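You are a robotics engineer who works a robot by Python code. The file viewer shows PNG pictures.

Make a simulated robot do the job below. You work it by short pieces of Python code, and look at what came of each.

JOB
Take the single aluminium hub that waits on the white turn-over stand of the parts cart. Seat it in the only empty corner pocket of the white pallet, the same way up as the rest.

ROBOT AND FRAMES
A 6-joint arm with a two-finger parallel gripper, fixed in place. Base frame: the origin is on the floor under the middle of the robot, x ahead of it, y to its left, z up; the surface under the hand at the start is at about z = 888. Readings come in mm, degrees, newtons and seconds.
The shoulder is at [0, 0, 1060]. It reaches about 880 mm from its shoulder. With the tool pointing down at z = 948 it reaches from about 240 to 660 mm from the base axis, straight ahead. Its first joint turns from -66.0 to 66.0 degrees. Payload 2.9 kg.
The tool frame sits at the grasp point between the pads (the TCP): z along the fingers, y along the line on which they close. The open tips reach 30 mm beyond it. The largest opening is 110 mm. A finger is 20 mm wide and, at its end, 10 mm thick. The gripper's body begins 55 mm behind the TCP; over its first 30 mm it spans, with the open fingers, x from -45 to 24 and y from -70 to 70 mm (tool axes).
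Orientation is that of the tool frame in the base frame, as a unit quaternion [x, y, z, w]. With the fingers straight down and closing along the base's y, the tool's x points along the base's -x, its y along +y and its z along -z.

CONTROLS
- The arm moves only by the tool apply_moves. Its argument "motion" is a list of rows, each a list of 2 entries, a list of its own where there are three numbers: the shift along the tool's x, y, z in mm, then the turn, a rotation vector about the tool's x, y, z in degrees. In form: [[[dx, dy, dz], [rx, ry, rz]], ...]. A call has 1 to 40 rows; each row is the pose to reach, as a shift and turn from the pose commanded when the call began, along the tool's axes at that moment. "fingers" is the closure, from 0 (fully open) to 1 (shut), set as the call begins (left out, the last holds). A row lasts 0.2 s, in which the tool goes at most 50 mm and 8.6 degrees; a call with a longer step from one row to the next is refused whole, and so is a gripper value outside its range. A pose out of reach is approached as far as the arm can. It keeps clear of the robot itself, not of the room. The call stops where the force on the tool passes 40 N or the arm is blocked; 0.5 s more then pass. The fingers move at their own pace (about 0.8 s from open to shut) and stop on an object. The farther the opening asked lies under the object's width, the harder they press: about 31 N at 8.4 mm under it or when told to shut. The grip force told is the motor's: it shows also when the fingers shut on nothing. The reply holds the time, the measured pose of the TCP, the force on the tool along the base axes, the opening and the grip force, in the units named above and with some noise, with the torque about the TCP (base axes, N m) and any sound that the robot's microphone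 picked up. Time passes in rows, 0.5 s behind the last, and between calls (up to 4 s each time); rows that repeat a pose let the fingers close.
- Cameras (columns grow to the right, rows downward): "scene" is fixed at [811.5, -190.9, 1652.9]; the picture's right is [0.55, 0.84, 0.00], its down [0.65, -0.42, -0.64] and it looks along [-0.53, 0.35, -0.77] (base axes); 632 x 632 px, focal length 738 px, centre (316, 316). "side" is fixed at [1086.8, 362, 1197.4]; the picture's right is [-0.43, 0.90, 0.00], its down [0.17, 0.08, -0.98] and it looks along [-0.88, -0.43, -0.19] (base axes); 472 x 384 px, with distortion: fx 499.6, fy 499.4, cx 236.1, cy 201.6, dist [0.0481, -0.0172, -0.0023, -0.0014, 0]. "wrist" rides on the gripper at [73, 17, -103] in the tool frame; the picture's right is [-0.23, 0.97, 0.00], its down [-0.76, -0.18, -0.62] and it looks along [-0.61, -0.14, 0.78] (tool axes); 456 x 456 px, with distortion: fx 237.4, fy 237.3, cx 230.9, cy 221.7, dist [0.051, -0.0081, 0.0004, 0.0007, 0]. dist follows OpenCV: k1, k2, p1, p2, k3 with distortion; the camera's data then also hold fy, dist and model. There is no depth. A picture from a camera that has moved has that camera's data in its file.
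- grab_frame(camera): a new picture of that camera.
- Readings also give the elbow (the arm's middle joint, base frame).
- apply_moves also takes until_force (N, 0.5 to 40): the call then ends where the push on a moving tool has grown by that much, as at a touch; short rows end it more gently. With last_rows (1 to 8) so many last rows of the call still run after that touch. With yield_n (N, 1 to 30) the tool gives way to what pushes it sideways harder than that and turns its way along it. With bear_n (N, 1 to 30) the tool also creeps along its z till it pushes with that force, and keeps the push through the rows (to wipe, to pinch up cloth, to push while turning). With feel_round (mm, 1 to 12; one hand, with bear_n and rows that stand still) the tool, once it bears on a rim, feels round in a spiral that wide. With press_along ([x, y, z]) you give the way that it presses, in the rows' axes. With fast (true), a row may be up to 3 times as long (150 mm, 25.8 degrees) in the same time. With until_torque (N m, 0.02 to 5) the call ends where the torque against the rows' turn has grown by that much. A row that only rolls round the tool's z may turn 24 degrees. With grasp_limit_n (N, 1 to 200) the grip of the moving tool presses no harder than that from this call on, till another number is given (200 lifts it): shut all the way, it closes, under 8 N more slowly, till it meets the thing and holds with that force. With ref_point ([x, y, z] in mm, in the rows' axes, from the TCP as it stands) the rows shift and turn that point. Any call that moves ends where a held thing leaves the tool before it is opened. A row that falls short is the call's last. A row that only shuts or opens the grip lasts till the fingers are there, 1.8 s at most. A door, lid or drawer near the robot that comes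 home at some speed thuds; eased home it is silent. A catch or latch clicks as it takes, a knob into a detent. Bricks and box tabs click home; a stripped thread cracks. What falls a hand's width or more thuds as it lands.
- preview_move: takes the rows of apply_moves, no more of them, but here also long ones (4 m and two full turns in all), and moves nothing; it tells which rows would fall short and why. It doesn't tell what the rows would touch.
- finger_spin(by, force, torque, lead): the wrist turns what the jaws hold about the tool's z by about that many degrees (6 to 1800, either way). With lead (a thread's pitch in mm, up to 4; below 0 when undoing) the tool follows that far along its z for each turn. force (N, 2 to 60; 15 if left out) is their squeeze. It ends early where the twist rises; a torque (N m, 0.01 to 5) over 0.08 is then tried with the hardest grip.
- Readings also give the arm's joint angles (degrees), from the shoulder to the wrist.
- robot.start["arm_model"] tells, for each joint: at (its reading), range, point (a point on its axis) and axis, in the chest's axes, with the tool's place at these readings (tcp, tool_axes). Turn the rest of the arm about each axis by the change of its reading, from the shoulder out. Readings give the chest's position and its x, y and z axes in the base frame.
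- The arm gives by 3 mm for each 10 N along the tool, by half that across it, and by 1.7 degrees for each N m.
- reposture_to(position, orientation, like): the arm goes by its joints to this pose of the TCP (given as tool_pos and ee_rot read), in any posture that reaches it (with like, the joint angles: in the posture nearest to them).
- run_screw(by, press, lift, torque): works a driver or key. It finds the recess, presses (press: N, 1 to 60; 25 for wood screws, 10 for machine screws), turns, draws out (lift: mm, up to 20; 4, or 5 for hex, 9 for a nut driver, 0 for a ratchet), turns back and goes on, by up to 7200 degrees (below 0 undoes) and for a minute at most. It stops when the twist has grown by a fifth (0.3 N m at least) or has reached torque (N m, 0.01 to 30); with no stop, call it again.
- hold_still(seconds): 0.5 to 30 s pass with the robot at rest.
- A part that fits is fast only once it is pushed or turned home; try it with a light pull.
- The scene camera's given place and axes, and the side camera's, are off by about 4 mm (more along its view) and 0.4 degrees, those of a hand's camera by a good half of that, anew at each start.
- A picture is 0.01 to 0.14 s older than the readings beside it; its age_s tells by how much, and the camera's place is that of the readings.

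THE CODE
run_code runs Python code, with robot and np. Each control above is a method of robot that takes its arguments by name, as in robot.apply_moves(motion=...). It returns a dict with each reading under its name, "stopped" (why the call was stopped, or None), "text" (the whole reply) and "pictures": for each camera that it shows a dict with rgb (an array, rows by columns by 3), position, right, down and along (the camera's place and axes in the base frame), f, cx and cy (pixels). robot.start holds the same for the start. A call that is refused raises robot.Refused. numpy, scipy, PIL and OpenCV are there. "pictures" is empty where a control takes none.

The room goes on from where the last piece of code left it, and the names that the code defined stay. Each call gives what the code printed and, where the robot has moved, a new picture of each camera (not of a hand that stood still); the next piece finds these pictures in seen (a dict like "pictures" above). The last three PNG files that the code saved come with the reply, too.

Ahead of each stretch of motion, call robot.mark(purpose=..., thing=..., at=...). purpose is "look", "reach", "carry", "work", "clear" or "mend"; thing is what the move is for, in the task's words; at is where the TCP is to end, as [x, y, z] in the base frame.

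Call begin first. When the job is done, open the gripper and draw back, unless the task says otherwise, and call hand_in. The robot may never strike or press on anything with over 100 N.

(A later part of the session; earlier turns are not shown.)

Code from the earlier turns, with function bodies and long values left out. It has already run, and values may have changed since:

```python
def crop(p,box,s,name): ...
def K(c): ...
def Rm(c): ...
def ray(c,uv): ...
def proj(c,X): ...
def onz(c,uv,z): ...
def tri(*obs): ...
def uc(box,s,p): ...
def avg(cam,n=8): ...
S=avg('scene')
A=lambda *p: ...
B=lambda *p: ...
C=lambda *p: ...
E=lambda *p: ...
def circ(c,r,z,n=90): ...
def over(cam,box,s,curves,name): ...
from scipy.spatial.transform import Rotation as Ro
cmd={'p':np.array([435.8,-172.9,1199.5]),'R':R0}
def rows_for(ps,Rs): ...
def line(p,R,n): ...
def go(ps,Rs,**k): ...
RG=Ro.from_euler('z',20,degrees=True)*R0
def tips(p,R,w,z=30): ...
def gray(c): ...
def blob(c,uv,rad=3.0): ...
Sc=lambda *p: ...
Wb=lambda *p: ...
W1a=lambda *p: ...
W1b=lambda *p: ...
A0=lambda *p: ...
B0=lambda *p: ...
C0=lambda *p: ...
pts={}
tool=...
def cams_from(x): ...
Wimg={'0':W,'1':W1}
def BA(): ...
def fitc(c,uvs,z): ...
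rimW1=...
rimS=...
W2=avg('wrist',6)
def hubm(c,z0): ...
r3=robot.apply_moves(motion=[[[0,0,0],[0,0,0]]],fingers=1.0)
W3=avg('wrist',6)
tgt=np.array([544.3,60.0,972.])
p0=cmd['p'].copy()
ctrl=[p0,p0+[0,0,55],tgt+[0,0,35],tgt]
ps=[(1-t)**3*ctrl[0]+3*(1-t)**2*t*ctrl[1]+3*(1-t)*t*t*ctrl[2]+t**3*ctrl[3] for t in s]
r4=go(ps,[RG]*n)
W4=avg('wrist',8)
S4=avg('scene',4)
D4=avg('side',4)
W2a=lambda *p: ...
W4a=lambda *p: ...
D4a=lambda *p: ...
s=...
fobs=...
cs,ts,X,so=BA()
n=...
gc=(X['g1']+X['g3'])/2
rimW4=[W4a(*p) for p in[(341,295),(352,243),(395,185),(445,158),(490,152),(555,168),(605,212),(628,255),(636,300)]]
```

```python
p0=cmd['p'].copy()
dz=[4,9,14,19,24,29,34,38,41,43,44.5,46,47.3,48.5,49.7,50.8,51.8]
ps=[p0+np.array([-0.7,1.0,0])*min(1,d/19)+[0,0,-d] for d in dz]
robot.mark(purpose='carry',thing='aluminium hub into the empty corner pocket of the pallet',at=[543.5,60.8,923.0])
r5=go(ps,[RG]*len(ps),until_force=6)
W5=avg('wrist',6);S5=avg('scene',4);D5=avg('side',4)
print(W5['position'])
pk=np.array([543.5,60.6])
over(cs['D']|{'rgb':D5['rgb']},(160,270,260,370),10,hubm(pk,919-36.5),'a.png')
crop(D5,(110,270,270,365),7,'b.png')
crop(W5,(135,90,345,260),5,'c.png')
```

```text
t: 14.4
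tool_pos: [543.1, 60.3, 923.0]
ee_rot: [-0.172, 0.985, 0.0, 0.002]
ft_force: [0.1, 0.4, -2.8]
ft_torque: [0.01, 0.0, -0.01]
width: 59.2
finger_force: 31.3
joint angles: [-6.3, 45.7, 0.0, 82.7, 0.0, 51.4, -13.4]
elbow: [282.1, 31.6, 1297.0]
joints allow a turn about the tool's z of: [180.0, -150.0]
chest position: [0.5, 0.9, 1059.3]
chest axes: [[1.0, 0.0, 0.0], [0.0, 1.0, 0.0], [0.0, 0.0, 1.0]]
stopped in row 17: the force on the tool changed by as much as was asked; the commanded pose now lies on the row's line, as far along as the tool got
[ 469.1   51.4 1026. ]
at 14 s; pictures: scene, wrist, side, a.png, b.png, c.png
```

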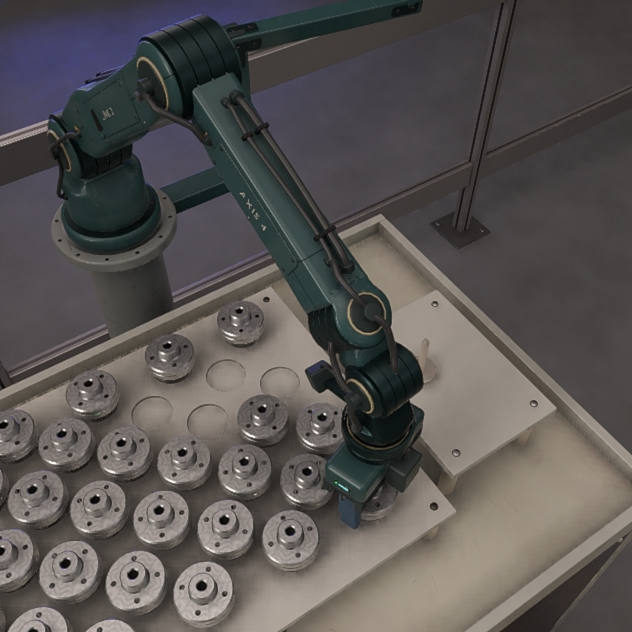

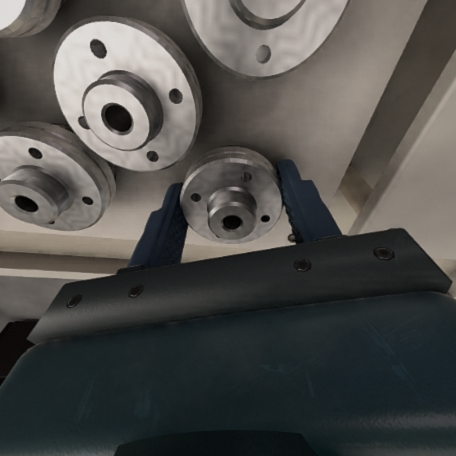

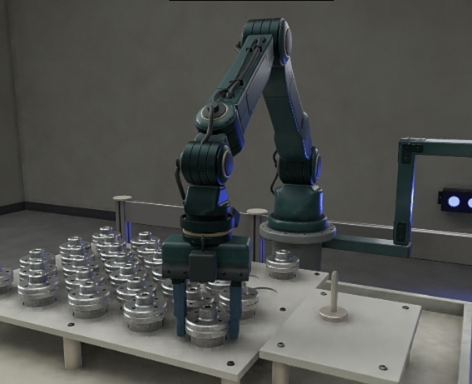

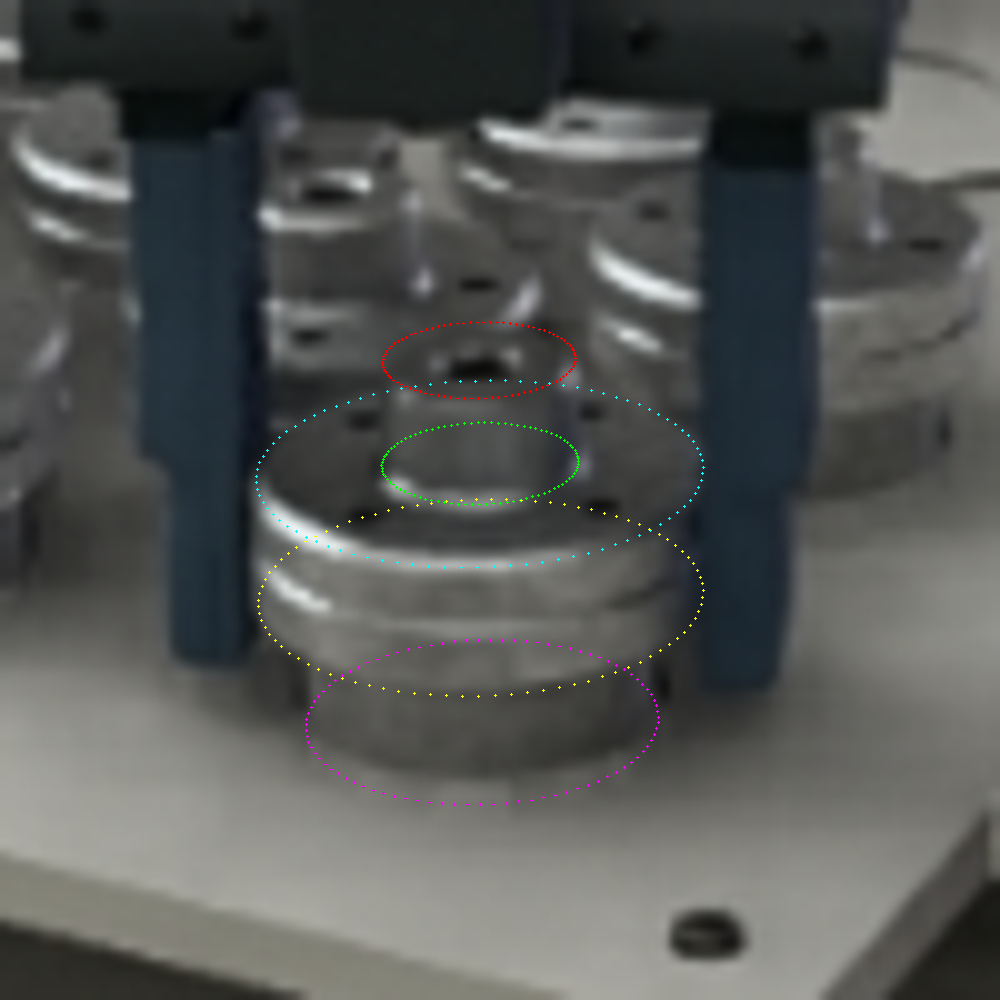

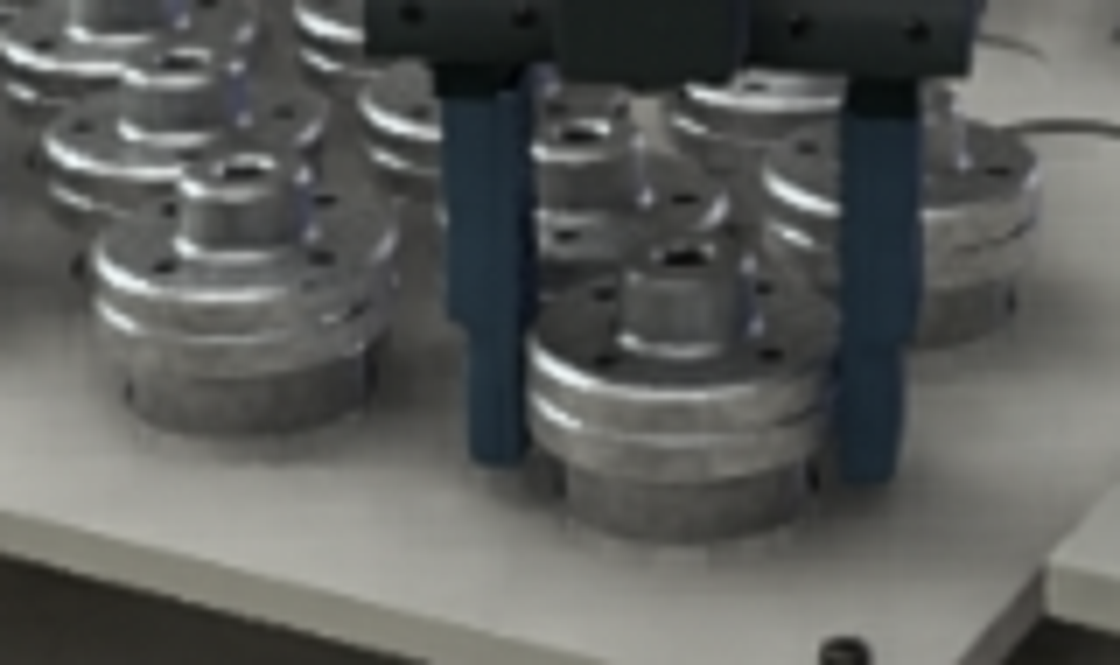

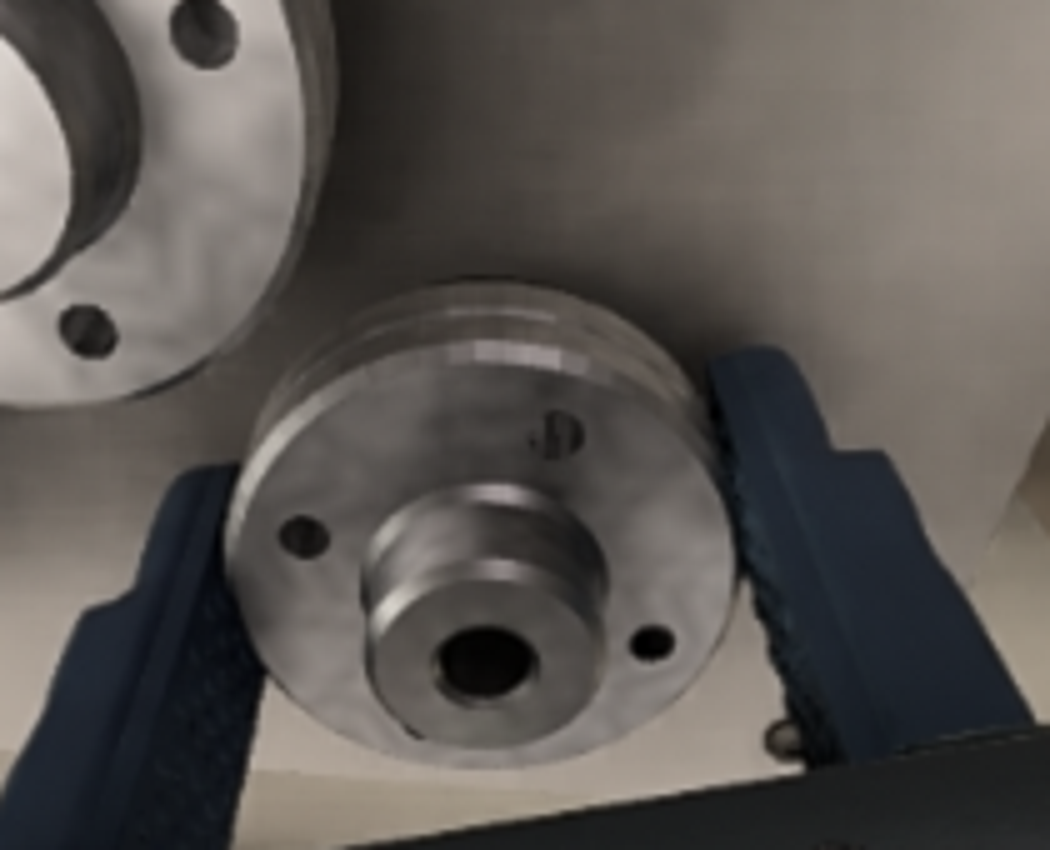

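```python
cmd['p']=np.array([543.6,61.0,923.4])
tgt=[543.6,61.0,1060.]
robot.mark(purpose='clear',thing='aluminium hub seated in the corner pocket',at=tgt)
r6=robot.apply_moves(motion=[[[0,0,0],[0,0,0]]],fingers=0.27)
print(r6['text'])
assert r6['width']>72
ps,Rs=line(tgt,RG,8)
r7=go(ps,Rs)
W7=avg('wrist',6);S7=avg('scene',6);D7=avg('side',6)
crop(D7,(110,270,270,365),7,'a.png')
crop(S7,(250,420,470,590),5,'b.png')
crop(W7,(110,0,310,160),5,'c.png')
```

```text
t: 14.9
tool_pos: [543.2, 60.4, 923.3]
ee_rot: [-0.172, 0.985, 0.0, 0.002]
ft_force: [0.8, 0.0, 0.1]
mean force: [0.03, 0.15, -1.21]
ft_torque: [0.01, 0.02, 0.03]
width: 80.3
finger_force: 0.1
joint angles: [-6.3, 45.7, 0.0, 82.7, 0.0, 51.4, -13.4]
elbow: [282.1, 31.6, 1297.0]
joints allow a turn about the tool's z of: [180.0, -150.0]
chest position: [0.5, 0.9, 1059.3]
chest axes: [[1.0, 0.0, 0.0], [0.0, 1.0, 0.0], [0.0, 0.0, 1.0]]
t: 17.0
tool_pos: [543.4, 61.0, 1060.1]
ee_rot: [-0.172, 0.985, 0.0, 0.002]
ft_force: [-0.1, -0.4, 0.4]
ft_torque: [-0.01, 0.0, 0.02]
width: 80.3
finger_force: 0.0
joint angles: [-6.4, 36.5, 0.0, 73.0, -0.1, 70.2, -13.3]
elbow: [241.0, 28.5, 1339.6]
joints allow a turn about the tool's z of: [180.0, -160.0]
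chest position: [0.5, 0.9, 1059.3]
chest axes: [[1.0, 0.0, 0.0], [0.0, 1.0, 0.0], [0.0, 0.0, 1.0]]
at 17 s; pictures: scene, wrist, side, a.png, b.png, c.png
```

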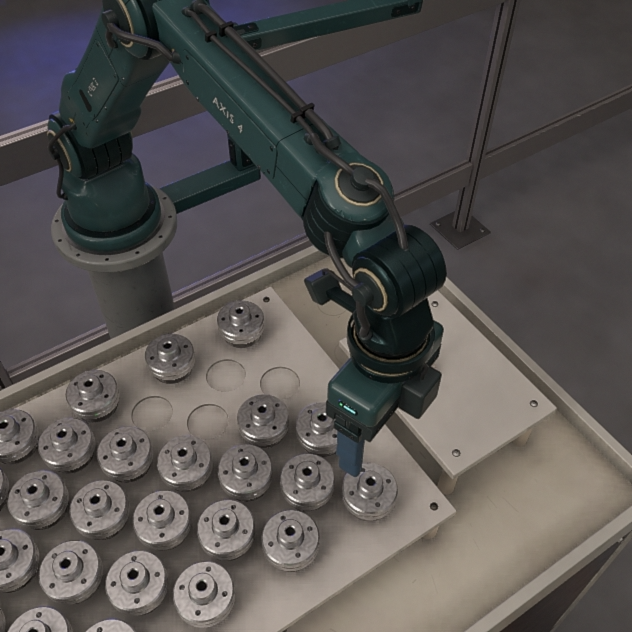

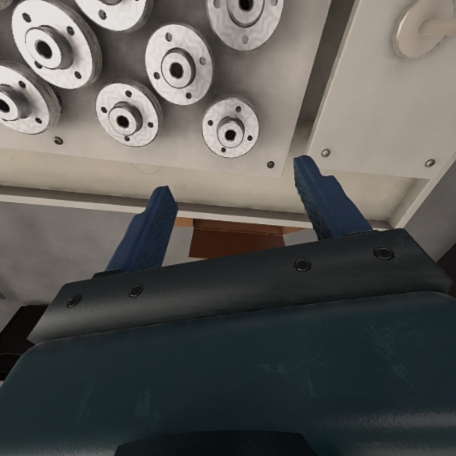

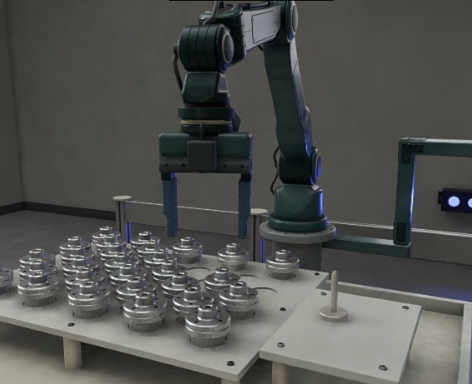

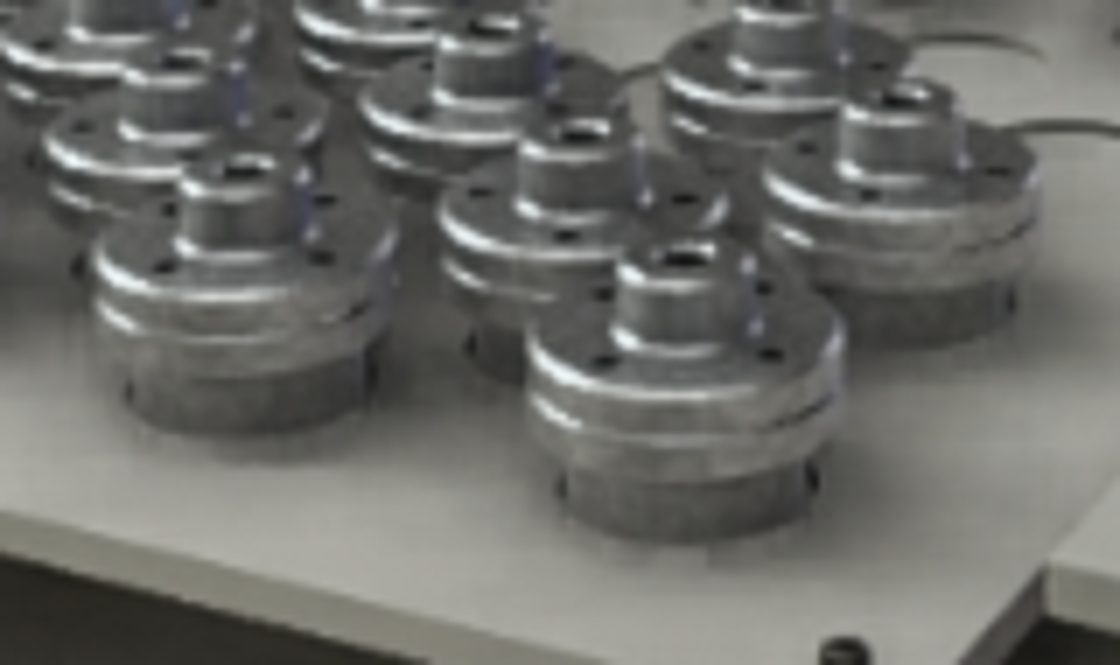

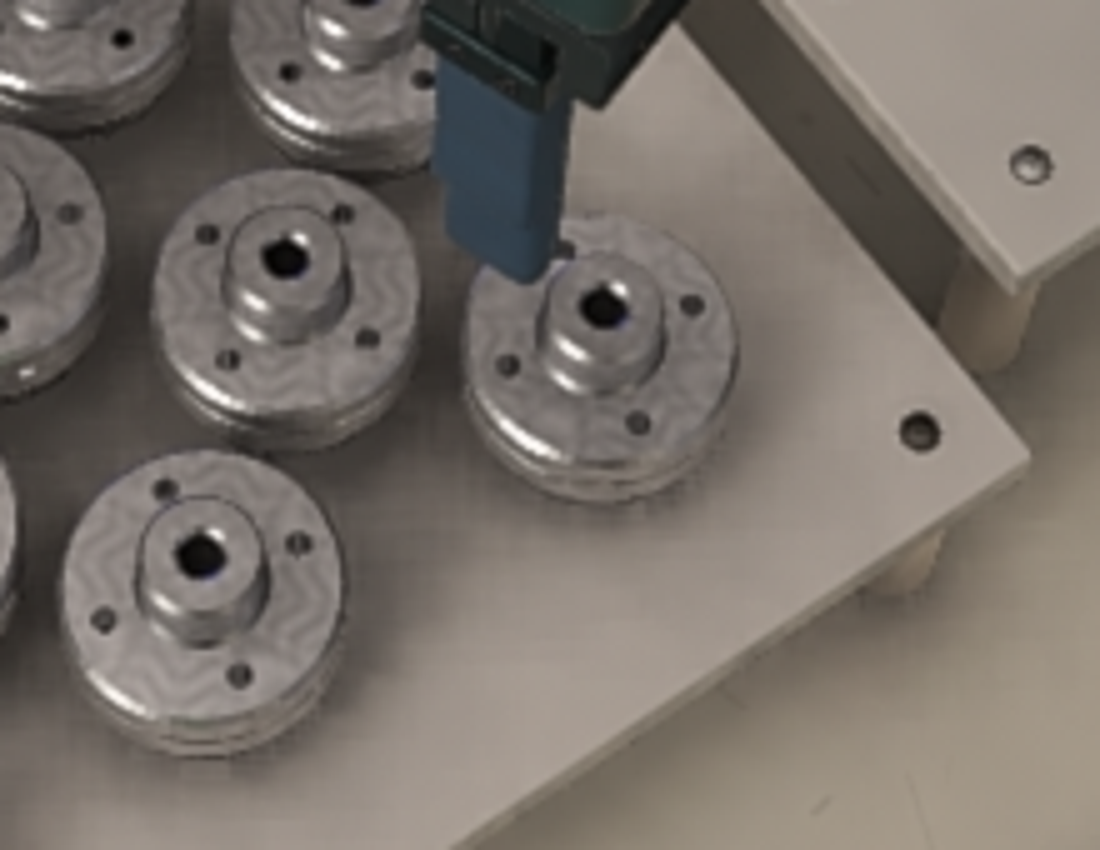

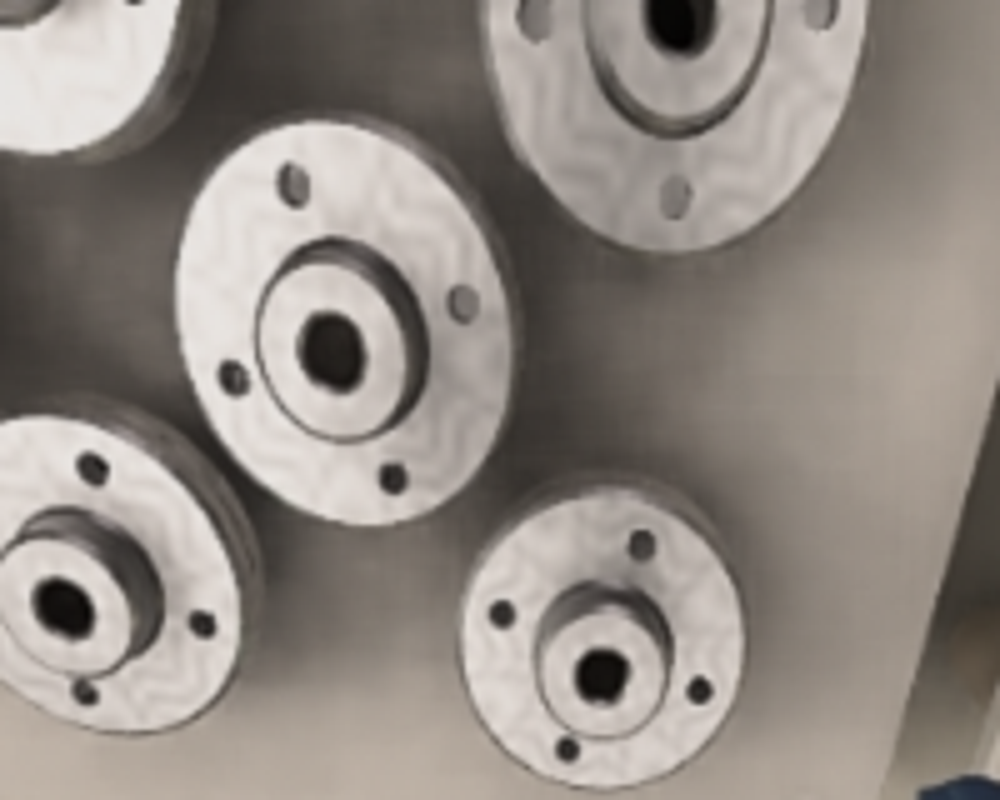

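```python
for s,d in[((508,365),(602,294)),((638,423),(602,361)),((691,305),(770,355))]:
    print('placed',tri((cs['S'],blob(S7,E(*s),3.5)),(cs['D'],C(*d))))
for s,d in[((238,676),(165,267)),((298,544),(322,258)),((367,339),(568,236))]:
    print('neighbour',tri((cs['S'],blob(S7,E(*s),3.5)),(cs['D'],C(*d))))
```

```text
placed (array([539.2,  39.8, 919.5]), [0.1, 0.1])
placed (array([564.9,  55. , 919.3]), [0.2, 0.2])
placed (array([548.8,  81.3, 919. ]), [0.0, 0.0])
neighbour (array([564.5, -44.4, 919.2]), [0.1, 0.1])
neighbour (array([547.6, -19.3, 919.2]), [0.1, 0.1])
neighbour (array([516.6,  18.4, 918.8]), [0.2, 0.2])
at 17 s; pictures: none, as the robot has not moved
```

Request:
hand_in()

```text
Handed in.
```

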